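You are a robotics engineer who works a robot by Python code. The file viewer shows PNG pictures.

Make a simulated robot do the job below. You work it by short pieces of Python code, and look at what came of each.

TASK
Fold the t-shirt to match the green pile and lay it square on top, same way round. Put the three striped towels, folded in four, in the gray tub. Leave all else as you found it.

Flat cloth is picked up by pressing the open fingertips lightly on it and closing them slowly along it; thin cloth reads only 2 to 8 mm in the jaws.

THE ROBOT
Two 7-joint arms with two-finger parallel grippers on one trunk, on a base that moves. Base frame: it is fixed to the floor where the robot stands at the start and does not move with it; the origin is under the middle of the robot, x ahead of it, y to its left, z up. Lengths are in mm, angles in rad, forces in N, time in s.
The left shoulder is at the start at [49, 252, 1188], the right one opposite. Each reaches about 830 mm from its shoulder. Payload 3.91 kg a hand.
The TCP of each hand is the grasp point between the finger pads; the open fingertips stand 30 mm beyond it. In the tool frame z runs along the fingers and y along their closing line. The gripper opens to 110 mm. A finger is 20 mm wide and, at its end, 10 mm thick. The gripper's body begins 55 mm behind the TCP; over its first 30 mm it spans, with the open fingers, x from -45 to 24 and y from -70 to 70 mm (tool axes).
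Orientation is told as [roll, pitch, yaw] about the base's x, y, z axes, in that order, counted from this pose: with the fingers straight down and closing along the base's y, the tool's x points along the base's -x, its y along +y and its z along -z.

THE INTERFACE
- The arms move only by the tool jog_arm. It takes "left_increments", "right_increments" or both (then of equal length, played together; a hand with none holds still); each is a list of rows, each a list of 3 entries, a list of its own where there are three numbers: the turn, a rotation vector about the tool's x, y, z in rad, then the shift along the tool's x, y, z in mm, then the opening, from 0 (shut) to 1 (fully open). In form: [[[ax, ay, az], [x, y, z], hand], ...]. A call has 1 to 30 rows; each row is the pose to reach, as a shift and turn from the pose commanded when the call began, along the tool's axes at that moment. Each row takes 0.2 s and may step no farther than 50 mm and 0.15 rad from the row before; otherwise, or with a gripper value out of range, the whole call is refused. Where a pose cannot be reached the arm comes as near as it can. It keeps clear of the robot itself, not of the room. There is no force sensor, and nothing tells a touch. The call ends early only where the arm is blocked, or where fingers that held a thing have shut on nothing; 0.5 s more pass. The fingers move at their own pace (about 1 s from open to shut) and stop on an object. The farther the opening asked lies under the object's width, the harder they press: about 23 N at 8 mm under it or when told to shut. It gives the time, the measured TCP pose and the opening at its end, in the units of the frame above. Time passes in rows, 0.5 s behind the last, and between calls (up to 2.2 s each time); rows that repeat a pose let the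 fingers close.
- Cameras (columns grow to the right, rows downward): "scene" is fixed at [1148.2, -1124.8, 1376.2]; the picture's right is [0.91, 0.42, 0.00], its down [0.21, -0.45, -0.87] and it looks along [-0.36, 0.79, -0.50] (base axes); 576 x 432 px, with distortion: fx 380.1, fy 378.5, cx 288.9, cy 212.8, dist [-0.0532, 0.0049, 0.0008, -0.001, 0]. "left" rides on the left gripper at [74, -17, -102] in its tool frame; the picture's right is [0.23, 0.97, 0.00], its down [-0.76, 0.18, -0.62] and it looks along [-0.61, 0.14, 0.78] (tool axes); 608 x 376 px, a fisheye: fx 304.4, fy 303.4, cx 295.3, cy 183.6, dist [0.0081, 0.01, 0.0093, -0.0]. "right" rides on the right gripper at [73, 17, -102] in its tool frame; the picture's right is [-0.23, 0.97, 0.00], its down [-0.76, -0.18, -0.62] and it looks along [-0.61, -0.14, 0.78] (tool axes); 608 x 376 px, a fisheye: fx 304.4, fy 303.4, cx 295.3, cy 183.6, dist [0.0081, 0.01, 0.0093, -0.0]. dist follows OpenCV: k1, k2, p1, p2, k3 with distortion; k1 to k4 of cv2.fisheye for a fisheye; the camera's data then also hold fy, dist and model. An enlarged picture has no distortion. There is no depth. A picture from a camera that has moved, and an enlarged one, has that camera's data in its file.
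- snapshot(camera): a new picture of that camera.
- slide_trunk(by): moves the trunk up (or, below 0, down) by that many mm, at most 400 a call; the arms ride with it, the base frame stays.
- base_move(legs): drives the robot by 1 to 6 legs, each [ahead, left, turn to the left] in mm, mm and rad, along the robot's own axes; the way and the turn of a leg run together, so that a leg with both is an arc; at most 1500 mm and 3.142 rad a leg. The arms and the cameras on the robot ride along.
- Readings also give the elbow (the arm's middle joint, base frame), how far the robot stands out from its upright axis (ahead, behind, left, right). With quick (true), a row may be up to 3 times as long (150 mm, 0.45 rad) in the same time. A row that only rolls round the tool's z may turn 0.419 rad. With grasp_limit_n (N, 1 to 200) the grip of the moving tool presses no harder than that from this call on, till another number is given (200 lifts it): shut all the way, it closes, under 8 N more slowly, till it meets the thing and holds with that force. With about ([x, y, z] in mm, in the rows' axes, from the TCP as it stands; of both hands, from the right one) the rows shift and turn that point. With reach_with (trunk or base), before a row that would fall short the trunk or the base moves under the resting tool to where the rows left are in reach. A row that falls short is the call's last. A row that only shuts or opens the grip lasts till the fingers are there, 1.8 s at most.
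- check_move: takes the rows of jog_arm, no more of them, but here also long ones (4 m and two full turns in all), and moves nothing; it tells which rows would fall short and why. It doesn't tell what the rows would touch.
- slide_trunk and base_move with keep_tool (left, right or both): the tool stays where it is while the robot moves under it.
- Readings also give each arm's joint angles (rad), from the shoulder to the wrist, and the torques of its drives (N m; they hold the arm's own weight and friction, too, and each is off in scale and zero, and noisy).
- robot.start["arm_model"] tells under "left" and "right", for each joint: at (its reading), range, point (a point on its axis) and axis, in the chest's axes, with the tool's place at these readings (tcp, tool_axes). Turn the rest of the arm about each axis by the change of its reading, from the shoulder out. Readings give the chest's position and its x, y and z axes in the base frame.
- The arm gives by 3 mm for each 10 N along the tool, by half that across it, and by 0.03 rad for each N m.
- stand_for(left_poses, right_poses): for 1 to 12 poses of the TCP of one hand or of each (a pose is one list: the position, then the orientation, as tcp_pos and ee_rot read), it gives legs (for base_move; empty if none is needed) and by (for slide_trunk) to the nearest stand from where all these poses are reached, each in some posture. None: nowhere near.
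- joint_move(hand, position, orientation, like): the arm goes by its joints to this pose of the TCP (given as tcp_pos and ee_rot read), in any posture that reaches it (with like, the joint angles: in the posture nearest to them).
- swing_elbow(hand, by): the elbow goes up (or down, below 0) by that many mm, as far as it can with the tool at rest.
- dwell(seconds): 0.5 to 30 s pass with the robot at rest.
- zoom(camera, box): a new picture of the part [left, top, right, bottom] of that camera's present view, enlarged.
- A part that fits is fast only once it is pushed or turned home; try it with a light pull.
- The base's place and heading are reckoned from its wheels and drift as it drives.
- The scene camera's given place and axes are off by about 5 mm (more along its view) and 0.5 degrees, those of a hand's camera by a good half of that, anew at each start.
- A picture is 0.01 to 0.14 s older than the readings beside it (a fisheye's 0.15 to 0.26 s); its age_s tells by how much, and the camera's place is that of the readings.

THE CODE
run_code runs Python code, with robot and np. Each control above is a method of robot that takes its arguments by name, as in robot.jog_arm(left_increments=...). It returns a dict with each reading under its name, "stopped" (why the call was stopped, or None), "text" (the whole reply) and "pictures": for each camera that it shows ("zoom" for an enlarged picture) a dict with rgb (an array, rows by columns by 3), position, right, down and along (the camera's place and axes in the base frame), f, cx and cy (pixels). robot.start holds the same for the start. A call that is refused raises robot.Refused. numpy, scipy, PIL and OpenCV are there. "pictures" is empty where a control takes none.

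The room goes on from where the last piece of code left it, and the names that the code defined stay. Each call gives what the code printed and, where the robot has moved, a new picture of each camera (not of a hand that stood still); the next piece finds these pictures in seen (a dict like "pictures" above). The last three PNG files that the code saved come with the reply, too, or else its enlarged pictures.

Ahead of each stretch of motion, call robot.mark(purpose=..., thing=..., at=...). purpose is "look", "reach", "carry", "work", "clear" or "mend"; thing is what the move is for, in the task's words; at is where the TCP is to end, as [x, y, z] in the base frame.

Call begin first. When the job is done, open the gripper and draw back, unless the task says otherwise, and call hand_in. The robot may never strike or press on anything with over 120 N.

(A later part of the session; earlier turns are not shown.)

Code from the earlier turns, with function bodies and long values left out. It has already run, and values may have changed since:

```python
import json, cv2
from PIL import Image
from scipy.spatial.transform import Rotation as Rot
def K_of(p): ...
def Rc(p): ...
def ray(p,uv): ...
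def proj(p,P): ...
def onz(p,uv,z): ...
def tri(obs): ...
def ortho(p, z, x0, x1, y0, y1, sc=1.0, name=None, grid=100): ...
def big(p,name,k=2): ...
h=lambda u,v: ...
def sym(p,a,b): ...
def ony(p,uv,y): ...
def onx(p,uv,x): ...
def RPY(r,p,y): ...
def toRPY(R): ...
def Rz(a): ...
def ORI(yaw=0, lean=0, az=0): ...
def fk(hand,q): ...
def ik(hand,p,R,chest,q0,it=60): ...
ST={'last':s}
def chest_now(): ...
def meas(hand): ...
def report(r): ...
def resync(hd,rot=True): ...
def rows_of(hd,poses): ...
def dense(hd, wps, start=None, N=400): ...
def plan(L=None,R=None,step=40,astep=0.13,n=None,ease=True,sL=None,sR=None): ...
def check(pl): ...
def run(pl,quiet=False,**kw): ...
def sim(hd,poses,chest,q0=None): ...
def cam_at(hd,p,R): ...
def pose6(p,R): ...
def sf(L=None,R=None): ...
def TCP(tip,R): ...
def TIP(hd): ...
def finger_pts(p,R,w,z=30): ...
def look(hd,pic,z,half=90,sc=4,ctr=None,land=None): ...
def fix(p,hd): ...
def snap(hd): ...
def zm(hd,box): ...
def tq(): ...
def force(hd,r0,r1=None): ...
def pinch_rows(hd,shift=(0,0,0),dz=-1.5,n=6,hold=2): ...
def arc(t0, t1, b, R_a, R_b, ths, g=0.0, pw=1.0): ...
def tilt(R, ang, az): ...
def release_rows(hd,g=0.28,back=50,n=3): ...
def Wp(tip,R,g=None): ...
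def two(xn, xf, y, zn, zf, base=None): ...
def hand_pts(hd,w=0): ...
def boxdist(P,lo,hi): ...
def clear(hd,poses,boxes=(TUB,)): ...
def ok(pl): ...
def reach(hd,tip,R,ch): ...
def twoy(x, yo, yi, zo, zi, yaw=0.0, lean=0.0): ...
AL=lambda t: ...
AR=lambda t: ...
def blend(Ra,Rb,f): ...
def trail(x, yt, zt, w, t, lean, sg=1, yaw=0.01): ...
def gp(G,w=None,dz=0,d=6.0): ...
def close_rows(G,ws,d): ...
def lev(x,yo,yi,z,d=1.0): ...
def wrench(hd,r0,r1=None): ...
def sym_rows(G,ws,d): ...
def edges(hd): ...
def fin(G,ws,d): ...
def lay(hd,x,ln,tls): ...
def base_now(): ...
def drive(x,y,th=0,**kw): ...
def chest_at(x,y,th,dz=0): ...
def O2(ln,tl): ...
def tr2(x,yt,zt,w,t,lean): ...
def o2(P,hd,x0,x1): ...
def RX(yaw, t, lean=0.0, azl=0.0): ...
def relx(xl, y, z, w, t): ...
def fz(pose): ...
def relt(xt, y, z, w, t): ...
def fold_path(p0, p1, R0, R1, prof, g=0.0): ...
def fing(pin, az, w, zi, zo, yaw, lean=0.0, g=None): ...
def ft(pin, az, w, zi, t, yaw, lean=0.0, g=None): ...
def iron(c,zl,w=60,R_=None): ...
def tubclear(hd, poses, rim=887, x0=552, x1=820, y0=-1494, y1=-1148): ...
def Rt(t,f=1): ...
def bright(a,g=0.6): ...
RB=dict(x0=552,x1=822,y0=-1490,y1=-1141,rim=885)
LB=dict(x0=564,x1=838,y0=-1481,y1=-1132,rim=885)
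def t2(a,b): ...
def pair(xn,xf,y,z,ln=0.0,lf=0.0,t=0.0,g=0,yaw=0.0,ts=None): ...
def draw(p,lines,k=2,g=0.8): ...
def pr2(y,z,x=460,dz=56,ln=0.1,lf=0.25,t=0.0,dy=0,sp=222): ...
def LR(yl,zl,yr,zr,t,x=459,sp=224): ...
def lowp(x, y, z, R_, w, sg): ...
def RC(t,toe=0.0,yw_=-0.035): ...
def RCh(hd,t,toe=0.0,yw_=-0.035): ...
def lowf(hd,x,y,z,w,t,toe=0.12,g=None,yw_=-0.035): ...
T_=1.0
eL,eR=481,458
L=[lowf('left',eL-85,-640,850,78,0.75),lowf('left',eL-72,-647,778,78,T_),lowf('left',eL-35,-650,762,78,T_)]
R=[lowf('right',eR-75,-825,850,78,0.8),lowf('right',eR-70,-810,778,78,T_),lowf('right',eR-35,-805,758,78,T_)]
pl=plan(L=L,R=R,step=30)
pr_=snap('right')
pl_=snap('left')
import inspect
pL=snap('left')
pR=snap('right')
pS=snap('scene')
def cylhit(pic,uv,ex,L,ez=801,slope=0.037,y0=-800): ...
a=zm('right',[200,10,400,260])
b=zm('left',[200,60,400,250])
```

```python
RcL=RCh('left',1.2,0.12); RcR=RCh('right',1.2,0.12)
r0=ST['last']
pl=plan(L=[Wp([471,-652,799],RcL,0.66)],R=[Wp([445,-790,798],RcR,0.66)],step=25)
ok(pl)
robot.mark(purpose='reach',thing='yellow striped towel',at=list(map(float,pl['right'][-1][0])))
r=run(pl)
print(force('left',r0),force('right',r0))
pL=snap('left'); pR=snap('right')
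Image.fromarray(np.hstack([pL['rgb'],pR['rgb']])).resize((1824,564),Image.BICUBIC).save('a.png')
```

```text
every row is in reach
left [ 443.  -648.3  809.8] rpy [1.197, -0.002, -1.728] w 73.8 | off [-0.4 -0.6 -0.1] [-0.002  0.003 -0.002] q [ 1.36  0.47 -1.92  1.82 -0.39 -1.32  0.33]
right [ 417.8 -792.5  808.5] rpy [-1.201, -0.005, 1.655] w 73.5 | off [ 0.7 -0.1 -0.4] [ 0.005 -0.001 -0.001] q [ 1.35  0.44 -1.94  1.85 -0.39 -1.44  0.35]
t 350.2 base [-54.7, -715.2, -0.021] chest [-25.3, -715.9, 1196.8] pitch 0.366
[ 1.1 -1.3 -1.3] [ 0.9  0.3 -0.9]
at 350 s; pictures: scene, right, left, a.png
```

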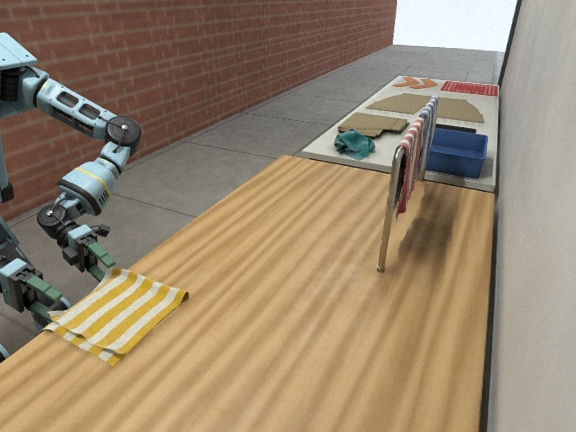

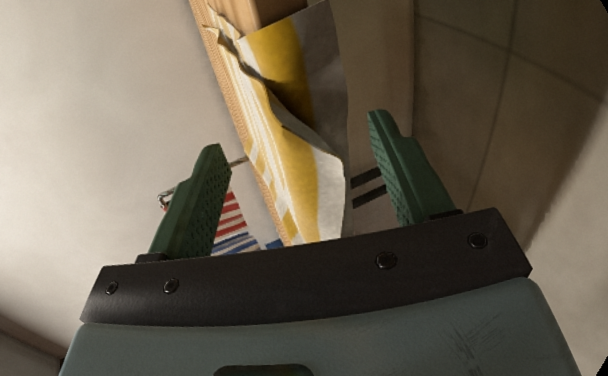

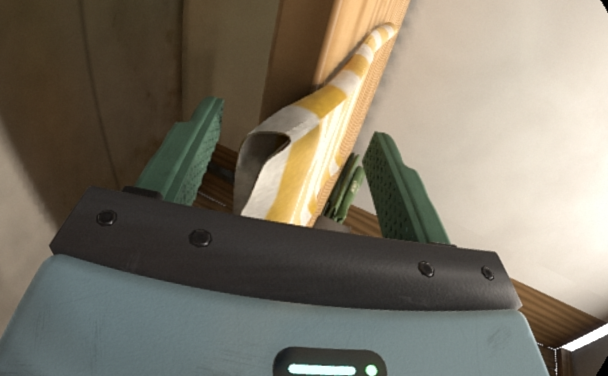

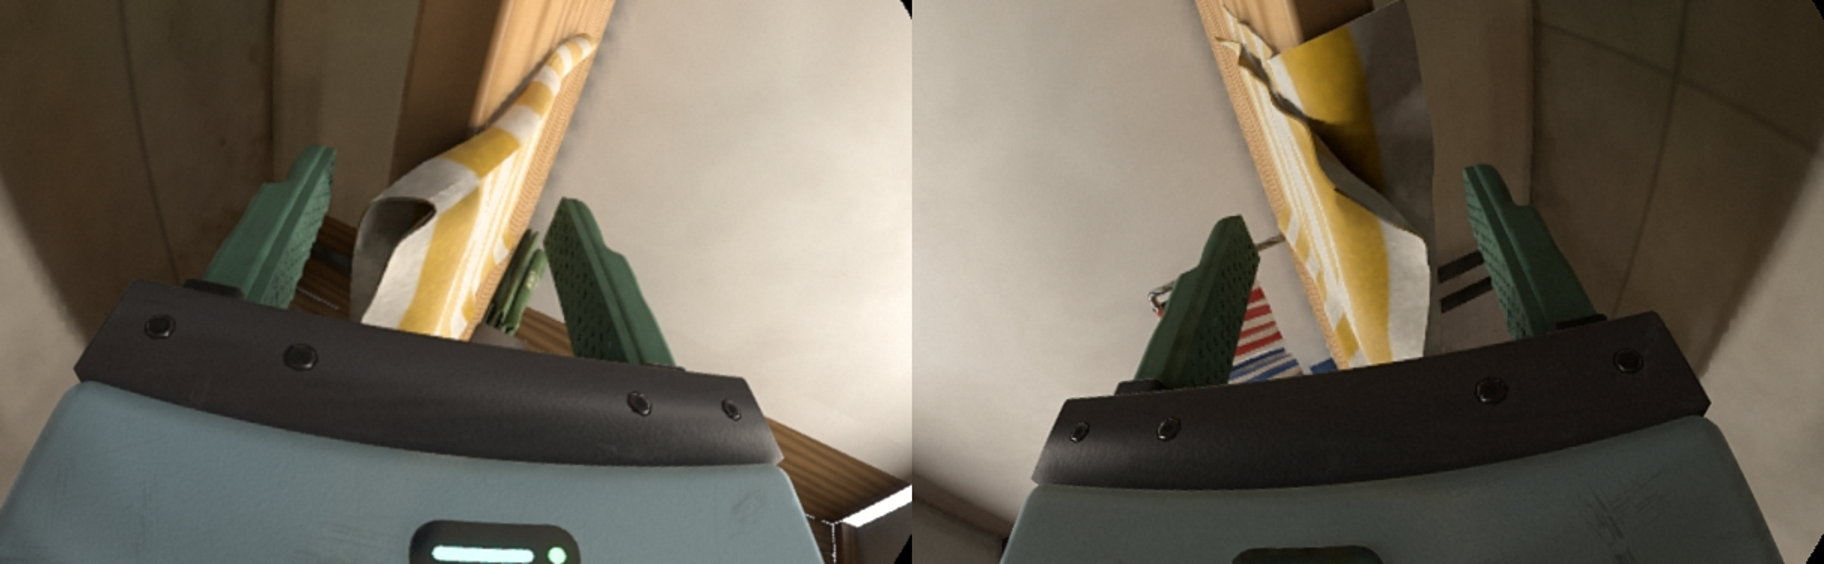

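```python
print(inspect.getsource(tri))
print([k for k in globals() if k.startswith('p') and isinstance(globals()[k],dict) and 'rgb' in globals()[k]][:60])
for hd,p in(('right',pR),('left',pL)):
    P,Rm=meas(hd)
    pts=[P+Rm@np.array([x,0,z]) for x,z in((-10,30),(10,30),(10,0),(-10,0),(-10,30))]
    uv=proj(p,np.array(pts)); im=cv2.resize(p['rgb'],None,fx=2,fy=2,interpolation=cv2.INTER_CUBIC)
    cv2.polylines(im,[np.int32(uv*2)],False,(255,0,0),1)
    Image.fromarray(im).save(hd[0]+'.png')
print(cylhit(pR,(342,158),458,40),cylhit(pR,(342,158),458,46))
print(cylhit(pR,(329,0),458,40))
```

```text
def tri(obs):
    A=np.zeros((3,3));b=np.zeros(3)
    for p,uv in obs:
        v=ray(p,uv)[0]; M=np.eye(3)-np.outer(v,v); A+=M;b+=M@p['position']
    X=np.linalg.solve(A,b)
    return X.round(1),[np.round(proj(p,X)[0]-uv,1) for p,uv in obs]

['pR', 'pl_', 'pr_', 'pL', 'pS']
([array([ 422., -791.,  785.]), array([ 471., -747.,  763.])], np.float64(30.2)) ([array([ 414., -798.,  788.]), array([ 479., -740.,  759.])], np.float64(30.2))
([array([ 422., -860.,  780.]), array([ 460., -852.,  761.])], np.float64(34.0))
at 350 s; pictures: r.png, l.png
```

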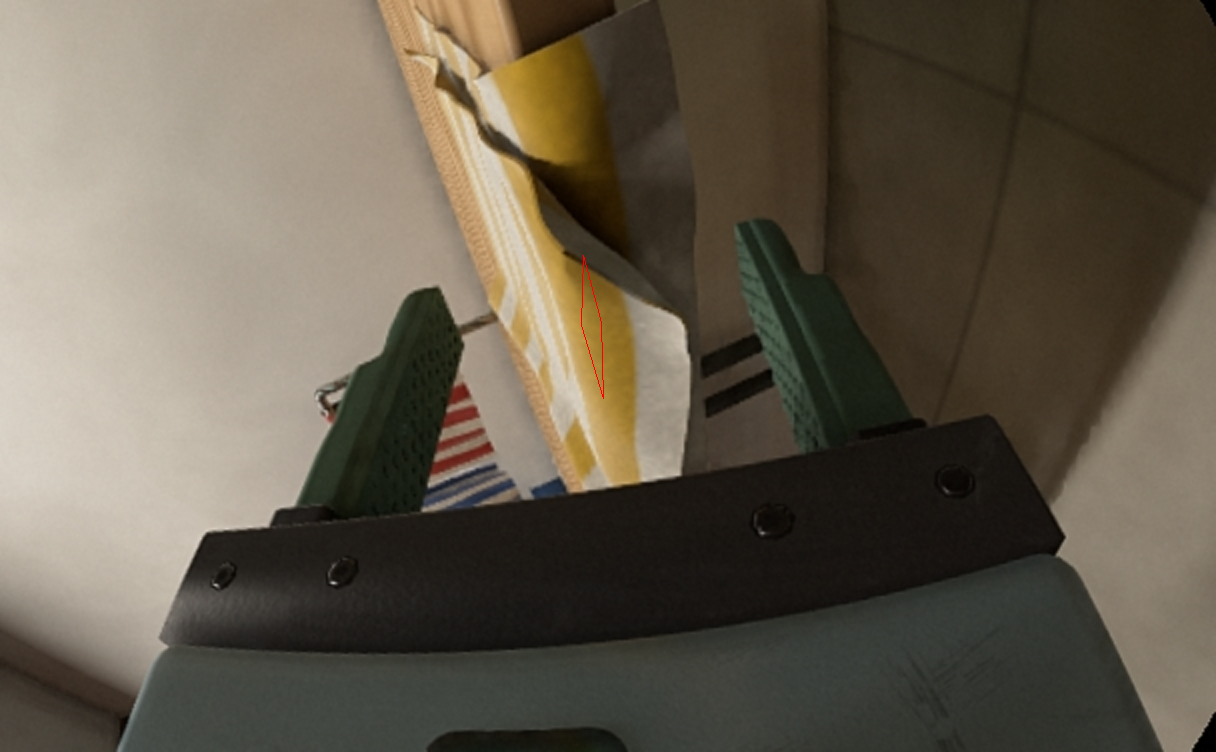

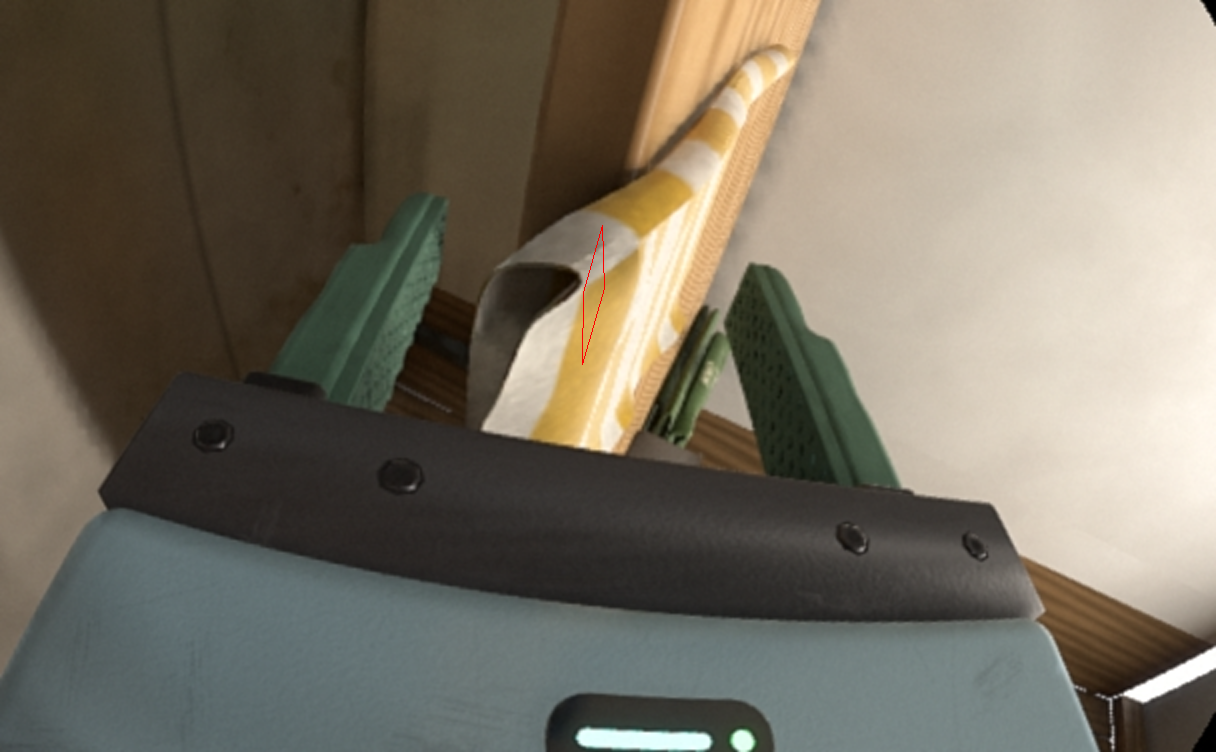

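```python
r0=ST['last']
pl={'left':[Wp([471,-652,799],RcL,g) for g in(0.5,0.33,0.16,0.0,0.0)],
    'right':[Wp([445,y,798],RcR,g) for y,g in((-787,0.5),(-785,0.33),(-785,0.16),(-785,0.0),(-785,0.0))]}
ok(pl)
robot.mark(purpose='reach',thing='yellow striped towel',at=list(map(float,pl['right'][-1][0])))
r=run(pl)
print(force('left',r0),force('right',r0))
a=zm('right',[180,10,420,260]); b=zm('left',[180,30,420,250])
```

```text
every row is in reach
left [ 443.1 -648.2  809.8] rpy [1.197, -0.004, -1.728] w 2.8 | off [-0.3 -0.5 -0.1] [-0.003  0.004 -0.002] q [ 1.36  0.47 -1.92  1.82 -0.39 -1.32  0.33]
right [ 417.6 -787.7  808.7] rpy [-1.201, -0.005, 1.655] w 1.9 | off [ 0.5 -0.3 -0.2] [ 0.005 -0.001 -0.001] q [ 1.35  0.42 -1.94  1.85 -0.39 -1.44  0.34]
t 352.1 base [-54.7, -715.2, -0.021] chest [-25.3, -715.9, 1196.8] pitch 0.366
[ 0.6 -0.1 -0. ] [0.4 0.1 0.1]
at 352 s; pictures: scene, right, left, 818_zoom.png, 819_zoom.png
```

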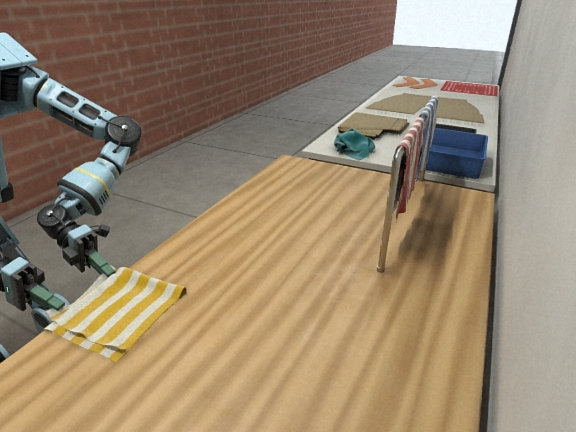

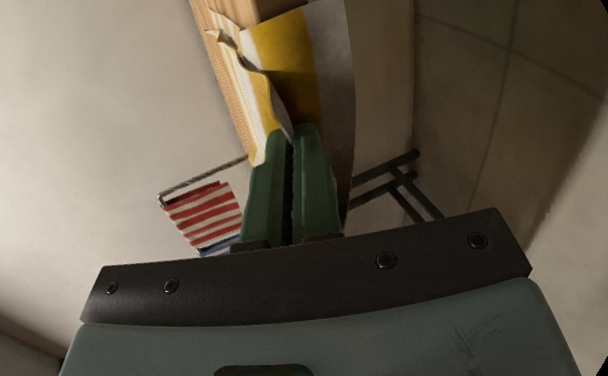

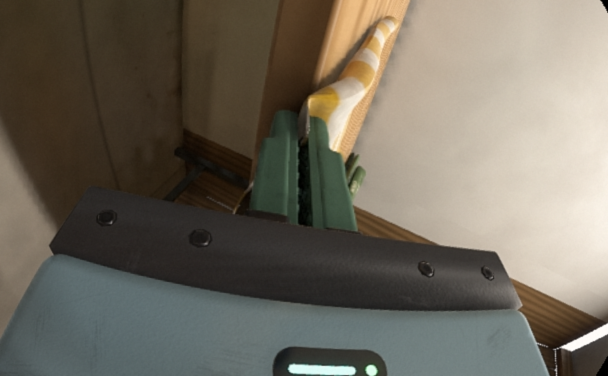

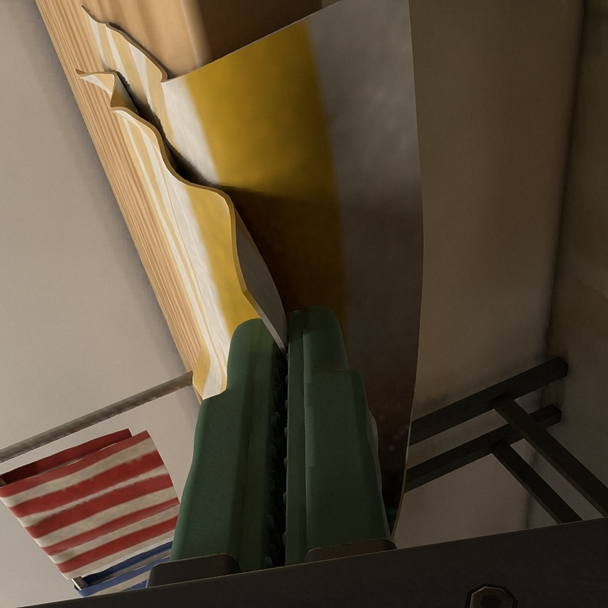

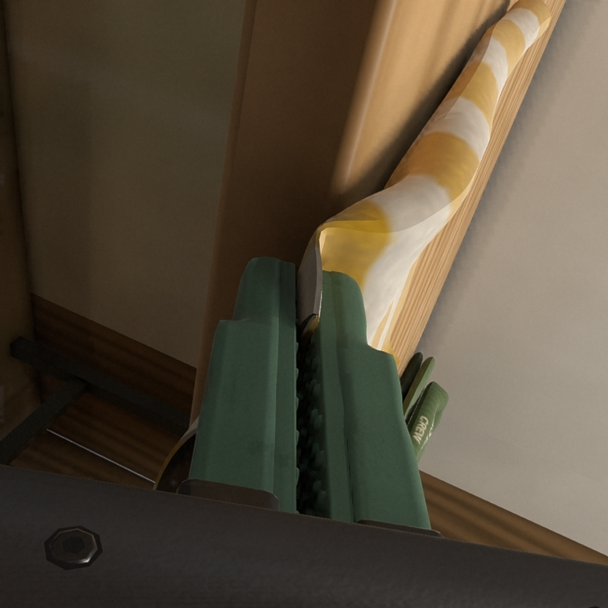

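```python
import glob,os
print(os.getcwd(), sorted(glob.glob('*zoom*'))[-5:], sorted(glob.glob('/tmp/**/8*_zoom.png',recursive=True))[-5:])
def camat(pic,hd,tcp,rpy):
    # the picture's camera carried to an earlier hand pose
    P,Rm=meas(hd); R2=Rot.from_euler('xyz',rpy).as_matrix()@ORI(0); T=R2@Rm.T
    q=dict(pic); q['position']=np.array(tcp)+T@(np.array(pic['position'])-P)
    for k in('right','down','along'): q[k]=T@np.array(pic[k])
    return q
pR2=snap('right')
c0=camat(pR2,'right',[418.6,-804.9,807.5],[-1.003,-0.003,1.655])
print(c0['position'],pR['position'],pR2['position'])
Image.fromarray(np.hstack([cv2.resize(p['rgb'][0:130,220:380],None,fx=5,fy=5,interpolation=cv2.INTER_CUBIC) for p in(pR,pR2)])).save('a.png')
print(tri([(c0,np.array([312,30.])),(pR,np.array([328.5,-1.]))]))
print(tri([(c0,np.array([332,180.])),(pR,np.array([342,160.]))]))
print(tri([(c0,np.array([224,71.])),(pR,np.array([238,39.]))]))
```

```text
/workdir/runs/start0 [] []
[ 331.40979868 -889.64910193  846.5226572 ] [ 324.74293 -877.62705  828.21013] [ 324.54428 -872.9257   828.30924]
(array([ 449.9, -854.3,  766.5]), [array([ 0.5, -1. ]), array([-0.5,  1.1])])
(array([ 432.7, -779.6,  780.2]), [array([ 0.3, -1.2]), array([-0.4,  1.2])])
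(array([ 473.8, -842.9,  805.7]), [array([ 0.2, -0.6]), array([-0.2,  0.6])])
at 352 s; pictures: a.png
```

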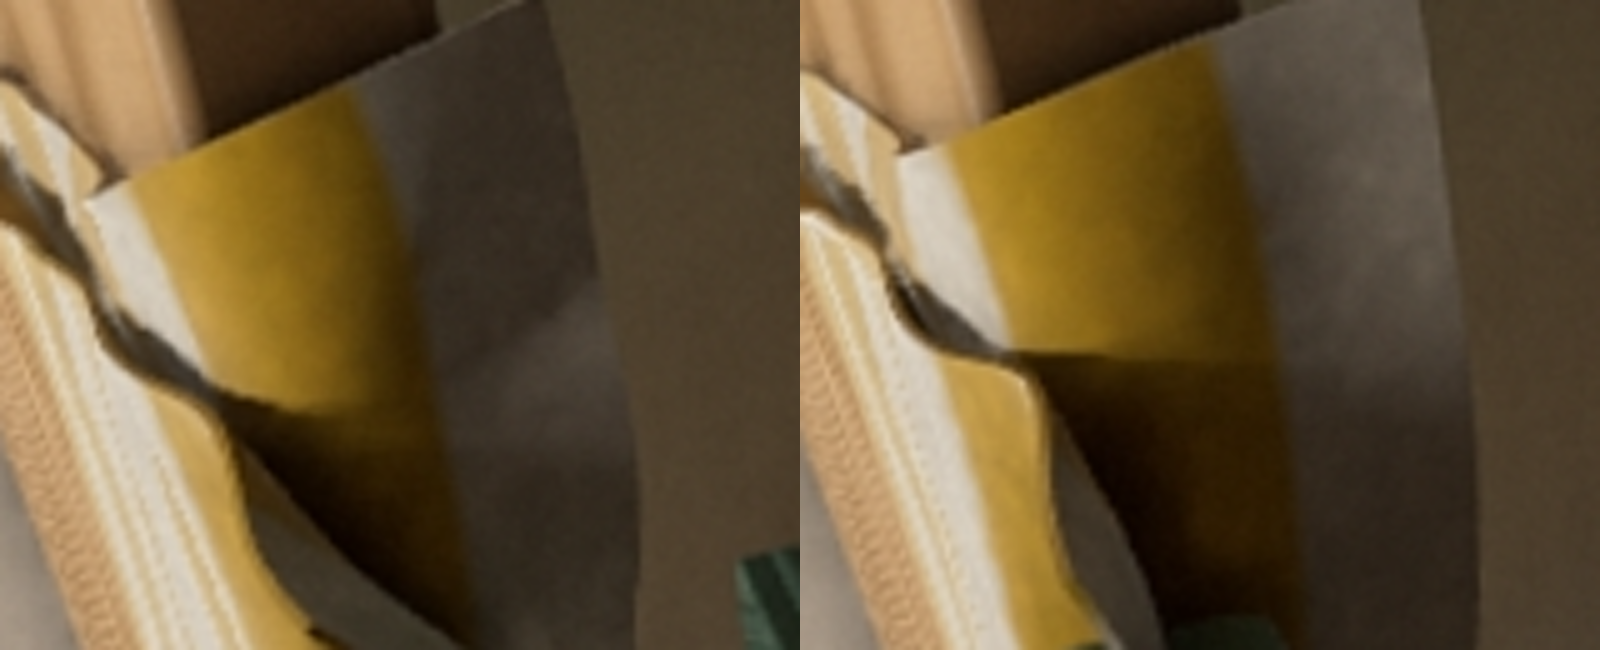

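```python
pz=zm('scene',[10,240,150,380])
im=ortho(pz,800,400,560,-900,-600,4.0,None,20)
Image.fromarray(im).save('a.png')
Image.fromarray(pz['rgb']).resize((1152,1152) if pz['rgb'].shape[0]==pz['rgb'].shape[1] else (1152,864),Image.BICUBIC).save('b.png')
print(pz['rgb'].shape)
a=ortho(pR2,798,420,520,-920,-800,5.0,None,10); b=ortho(pR2,801,420,520,-920,-800,5.0,None,10)
Image.fromarray(np.hstack([a,b])).save('c.png')
```

```text
(435, 576, 3)
at 352 s; pictures: a.png, b.png, c.png
```

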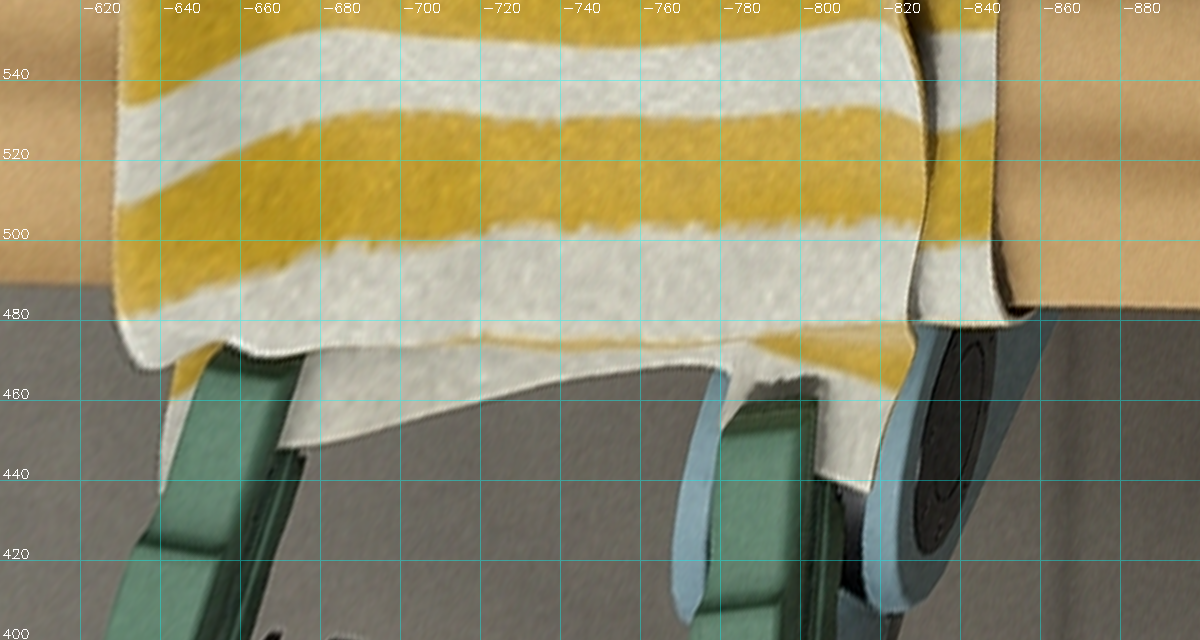

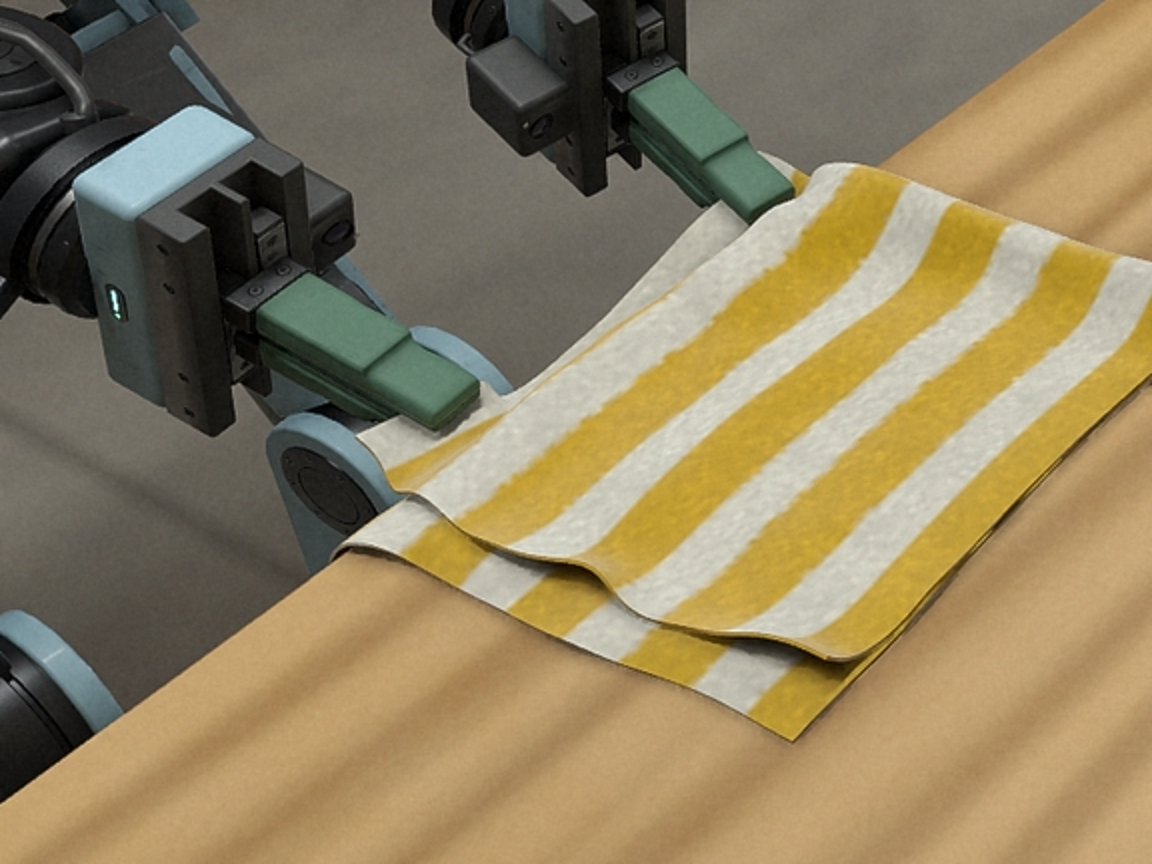

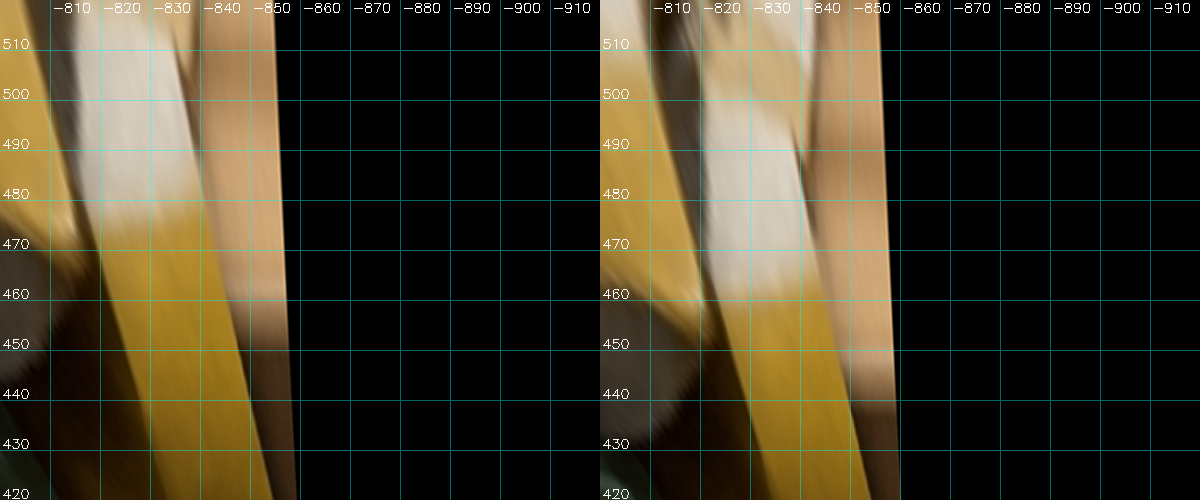

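```python
for ex in(462,467,472):
    print(ex,'under',onx(pR,np.array([308,5.]),ex),'top',onx(pR,np.array([259,22.]),ex), 'corner',onx(pR,np.array([328.5,-1]),ex))
# what lies behind the table edge
pz=zm('right',[300,0,520,140]); Image.fromarray(bright(pz['rgb'],0.55)).save('a.png')
W=[lowf('right',432,-788,765,70,1.3),lowf('right',430,-790,742,85,1.4),lowf('right',474,-790,741,85,1.4)]
pl=plan(R=W,step=30); ok(pl); print([fz(p) for p in pl['right']])
```

```text
462 under [[ 462.         -851.98546744  771.24191465]] top [[ 462.         -850.45508068  796.01271863]] corner [[ 462.         -852.55318518  760.20087547]]
467 under [[ 467.         -851.05139597  769.16667673]] top [[ 467.         -849.46526029  794.83983146]] corner [[ 467.         -851.63979453  757.72343462]]
472 under [[ 472.         -850.1173245   767.09143881]] top [[ 472.         -848.4754399   793.66694429]] corner [[ 472.         -850.72640388  755.24599376]]
every row is in reach
[[(450, -785, 815.2), (436, -787, 773.0)], [(449, -788, 829.3), (429, -789, 744.5)], [(455, -789, 825.1), (439, -790, 731.4)], [(478, -789, 824.8), (462, -790, 731.2)], [(489, -789, 824.8), (473, -790, 731.1)]]
at 352 s; pictures: scene, a.png
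```

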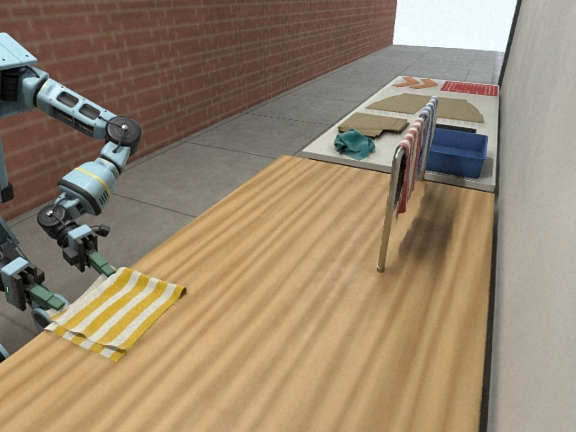

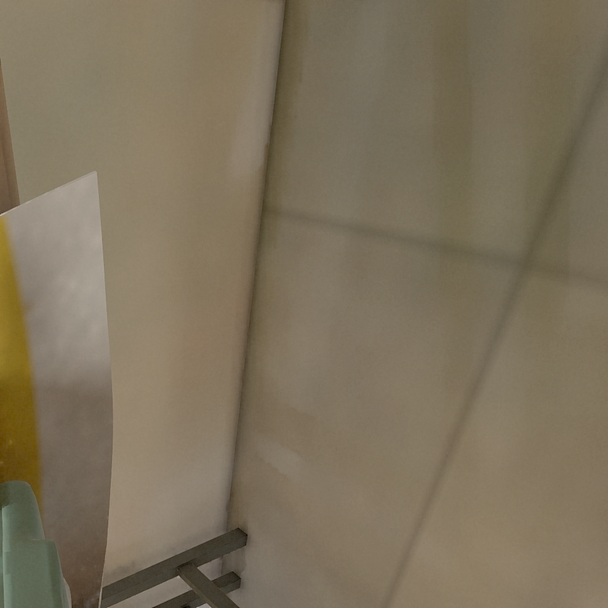

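```python
r0=ST['last']
rows=[Wp([445,-785,797],RcR,0.3),lowf('right',433,-787,764,65,1.3),lowf('right',432,-790,746,82,1.4),lowf('right',455,-790,744,82,1.4),lowf('right',475,-790,745,82,1.4)]
pl={'right':rows}; ok(pl)
robot.mark(purpose='mend',thing='yellow striped towel',at=list(map(float,rows[-1][0])))
r=run(pl); print(force('right',r0))
pR3=snap('right'); Image.fromarray(bright(cv2.resize(pR3['rgb'],None,fx=2,fy=2,interpolation=cv2.INTER_CUBIC),0.7)).save('a.png')
```

```text
every row is in reach
left [ 443.  -648.3  809.9] rpy [1.197, -0.004, -1.728] w 2.8 | off [-0.4 -0.6  0. ] [-0.003  0.004 -0.002] q [ 1.36  0.47 -1.92  1.82 -0.39 -1.32  0.33]
right [ 452.9 -792.1  790.8] rpy [-1.4, 0.0, 1.655] w 82.2 | off [ 0.4 -0.2  0.3] [-0.     0.    -0.001] q [ 1.31  0.36 -1.98  1.61 -0.61 -1.4   0.5 ]
t 354.3 base [-54.7, -715.2, -0.021] chest [-25.5, -715.9, 1197.2] pitch 0.365
[-0.5  0.4 -0.4]
at 354 s; pictures: scene, right, a.png
```

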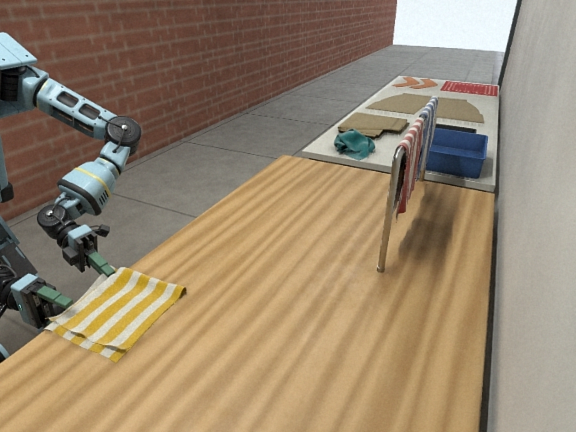

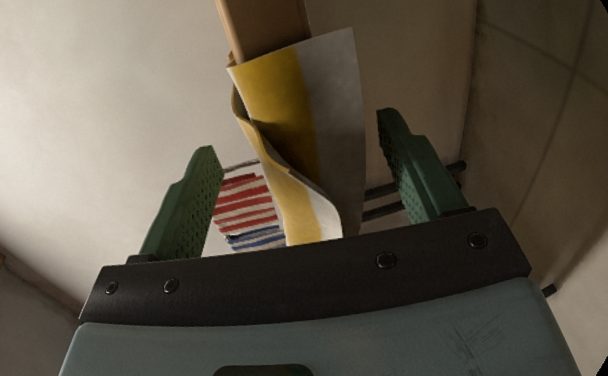

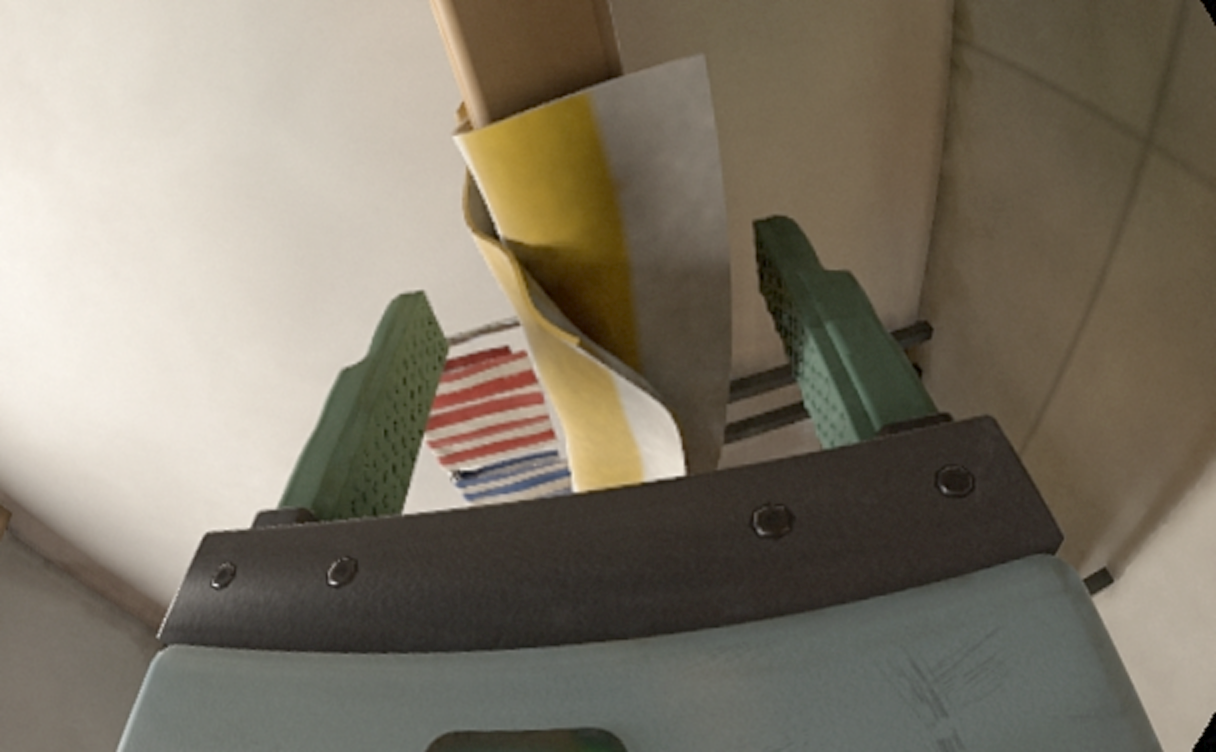

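```python
print(tri([(c0,np.array([312,30.])),(pR,np.array([328.5,-1.])),(pR3,np.array([351.5,27.5]))]))
def curve_stereo(pa,ca,pb,cb):
    # points of curve ca (pixels in pa) whose depth puts them on curve cb (pixels in pb)
    cb=np.array(cb,float); t=np.linspace(0,len(cb)-1,400); C=np.c_[np.interp(t,np.arange(len(cb)),cb[:,0]),np.interp(t,np.arange(len(cb)),cb[:,1])]
    for uv in ca:
        d=ray(pa,np.array(uv,float))[0]; s=np.linspace(60,300,481); P=np.array(pa['position'])+s[:,None]*d
        U=proj(pb,P); D=np.linalg.norm(U[:,None]-C[None],axis=2).min(1); i=np.nanargmin(D); print(uv,P[i].round(),round(D[i],1))
curve_stereo(pR3,[(356,55),(361,90),(364,130),(365,170),(363,205),(359,232)],pR,[(328.5,-1),(338,50),(346,100),(347.5,150),(347,200),(345,235)])
print('table bottom edge'); curve_stereo(pR3,[(305,5),(310,32)],pR,[(303,-25),(307,0),(308,6),(313,35)])
Image.fromarray(np.hstack([bright(cv2.resize(p['rgb'][0:250,200:400],None,fx=4,fy=4,interpolation=cv2.INTER_CUBIC),0.6) for p in(pR,pR3)])).save('a.png')
```

```text
(array([ 463. , -849.8,  757.9]), [array([0.3, 0.2]), array([4.1, 4.2]), array([-5.7, -6.4])])
(356, 55) [ 484. -828.  749.] 0.1
(361, 90) [ 484. -810.  749.] 0.2
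(364, 130) [ 477. -791.  751.] 0.2
(365, 170) [ 480. -763.  752.] 0.2
(363, 205) [ 479. -735.  755.] 0.0
(359, 232) [ 471. -720.  762.] 0.1
table bottom edge
(305, 5) [ 461. -859.  772.] 0.1
(310, 32) [ 462. -849.  772.] 0.1
at 354 s; pictures: a.png
```

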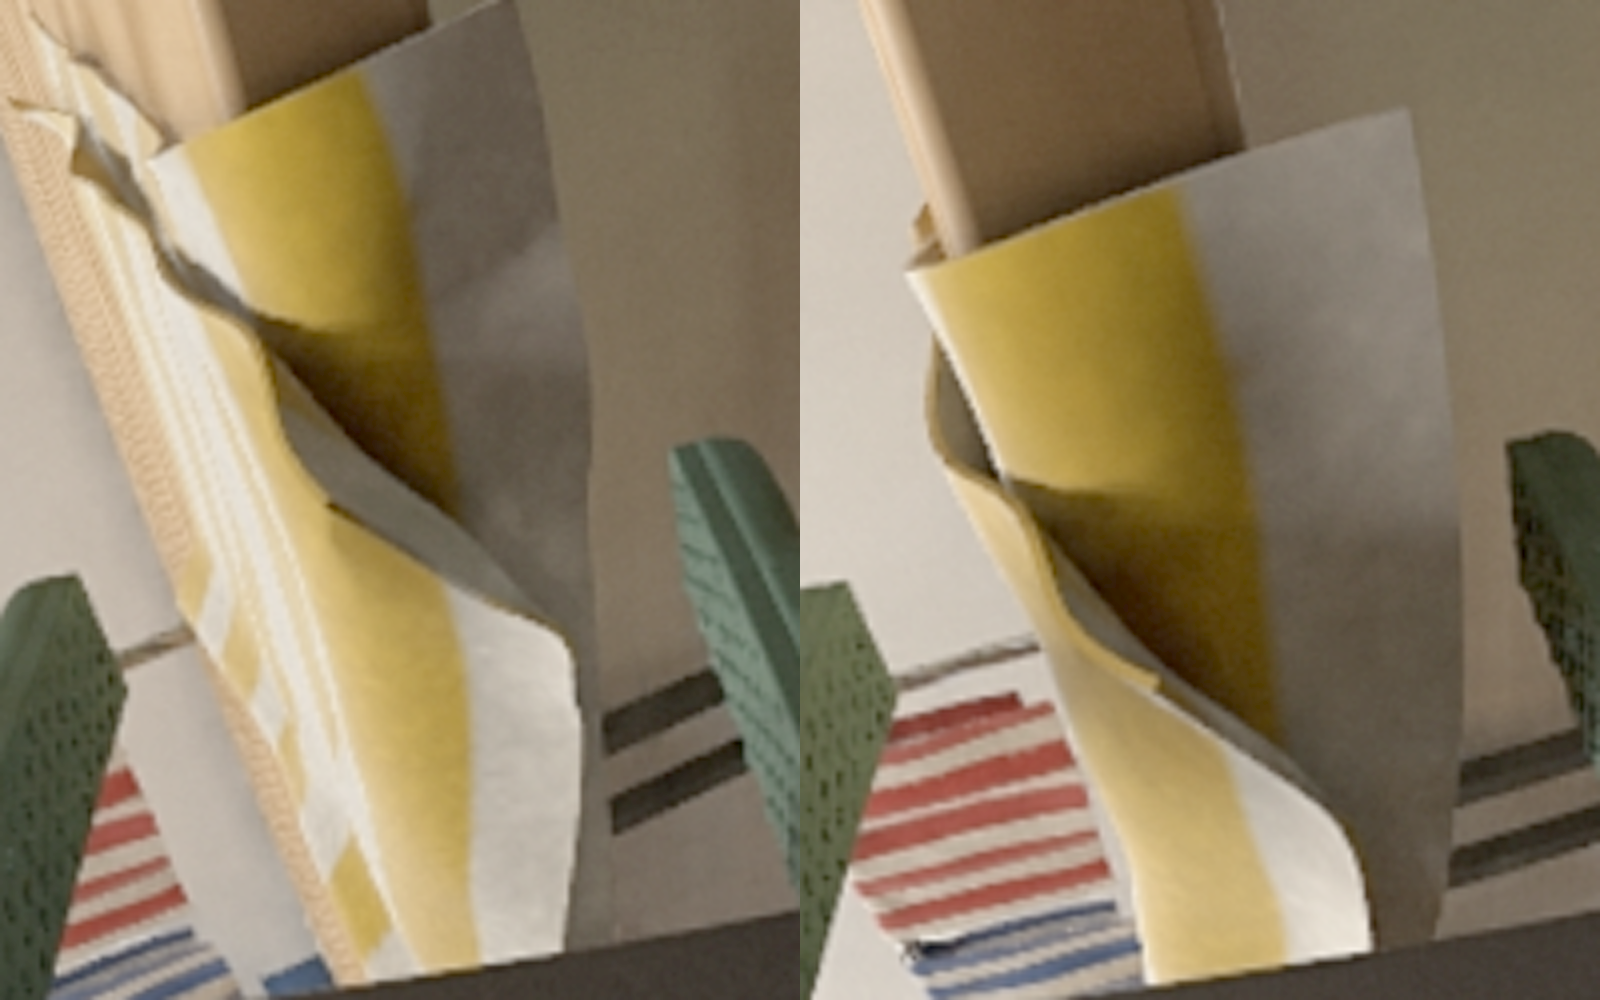

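```python
r0=ST['last']
S=[(485,745,82),(485,751,82),(477,754,80),(466,759,76),(456,769,66),(449,781,56),(447,793,44)]
rows=[lowf('right',x,-790,z,w,1.4) for x,z,w in S]
pl={'right':rows}; ok(pl)
robot.mark(purpose='mend',thing='yellow striped towel',at=list(map(float,rows[-1][0])))
r=run(pl); print(force('right',r0))
pR4=snap('right'); Image.fromarray(bright(cv2.resize(pR4['rgb'],None,fx=2,fy=2,interpolation=cv2.INTER_CUBIC),0.7)).save('a.png')
pz=zm('scene',[10,240,150,380]); Image.fromarray(pz['rgb']).resize((1152,870),Image.BICUBIC).save('b.png')
```

```text
every row is in reach
left [ 443.1 -648.1  809.9] rpy [1.197, -0.004, -1.728] w 2.8 | off [-0.3 -0.4  0. ] [-0.003  0.004 -0.002] q [ 1.36  0.47 -1.92  1.82 -0.39 -1.32  0.33]
right [ 421.3 -792.8  820. ] rpy [-1.396, 0.0, 1.653] w 44.0 | off [ 0.  -0.6  0.2] [-0.     0.004 -0.003] q [ 1.32  0.41 -1.99  1.79 -0.61 -1.51  0.42]
t 356.0 base [-54.7, -715.2, -0.021] chest [-25.4, -715.8, 1197.2] pitch 0.365
[ 1.1 -0.3 -0.3]
at 356 s; pictures: scene, right, a.png, b.png
```

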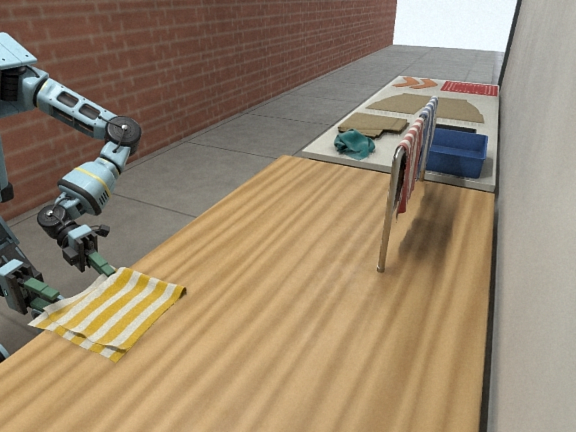

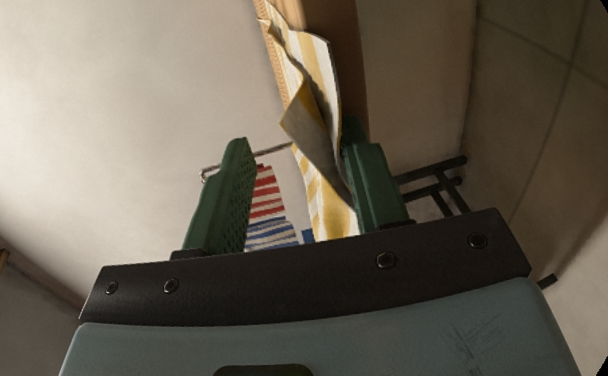

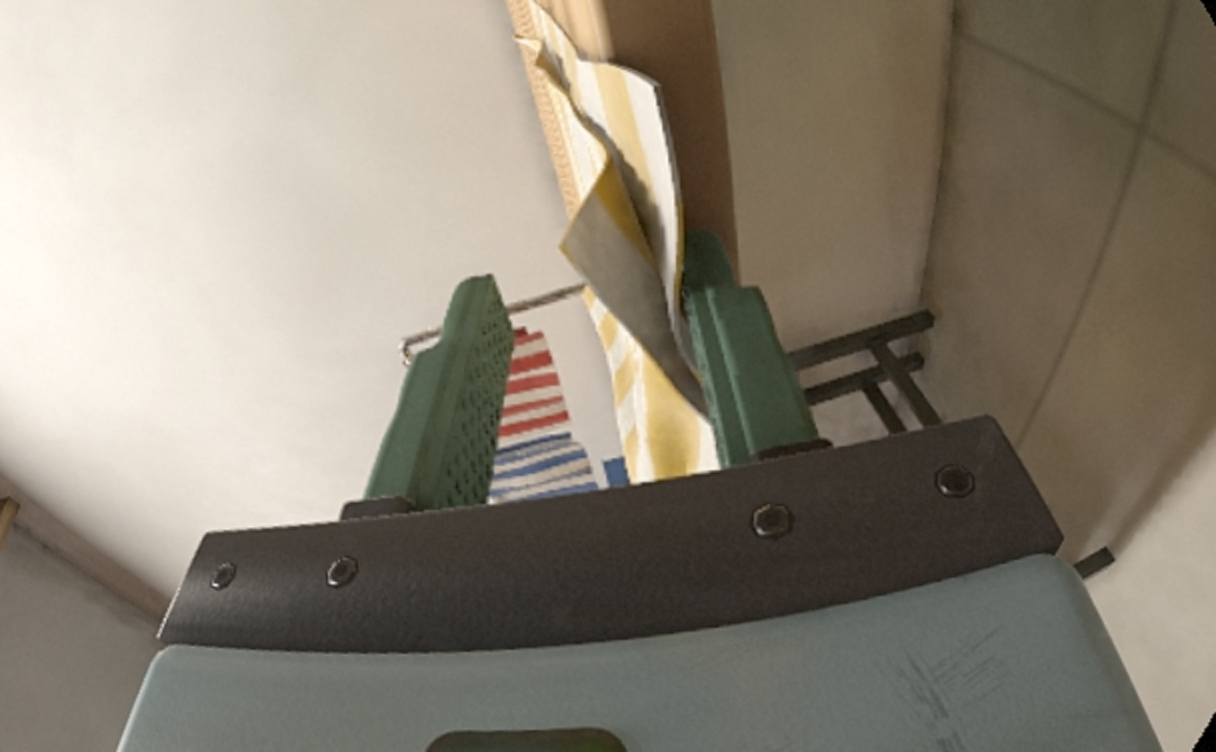

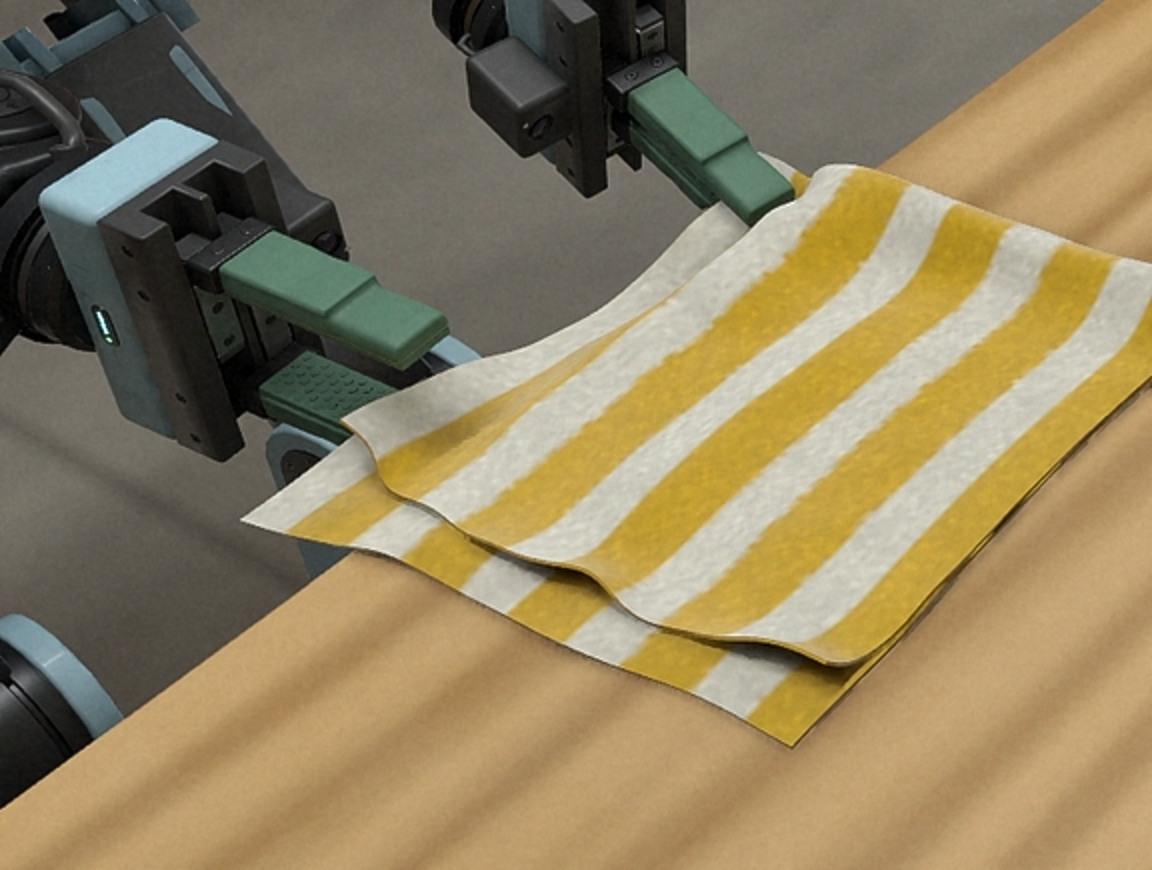

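```python
r0=ST['last']
S=[(448,795,28,1.36),(448,797,12,1.31),(448,798,0,1.27),(448,798,0,1.25)]
rows=[lowf('right',x,-791,z,w,t) for x,z,w,t in S]
pl={'right':rows}; ok(pl)
robot.mark(purpose='mend',thing='yellow striped towel',at=list(map(float,rows[-1][0])))
r=run(pl); print(force('right',r0))
pz=zm('scene',[0,240,200,390]); Image.fromarray(ortho(pz,801,400,700,-900,-600,3.0,None,20)).save('b.png')
a=zm('right',[180,10,420,260]); Image.fromarray(a['rgb']).save('a.png')
```

```text
every row is in reach
left [ 442.9 -648.2  809.8] rpy [1.197, -0.002, -1.728] w 2.8 | off [-0.5 -0.5 -0.1] [-0.002  0.003 -0.002] q [ 1.36  0.47 -1.92  1.82 -0.39 -1.32  0.33]
right [ 419.7 -793.1  808.7] rpy [-1.26, -0.004, 1.653] w 3.1 | off [0.1 0.3 1.2] [ 0.005 -0.01  -0.003] q [ 1.33  0.43 -1.95  1.83 -0.47 -1.45  0.37]
t 357.3 base [-54.6, -715.2, -0.021] chest [-25.6, -715.9, 1197.2] pitch 0.365
[-0.1 -0.1  2.9]
at 357 s; pictures: scene, right, b.png, a.png
```

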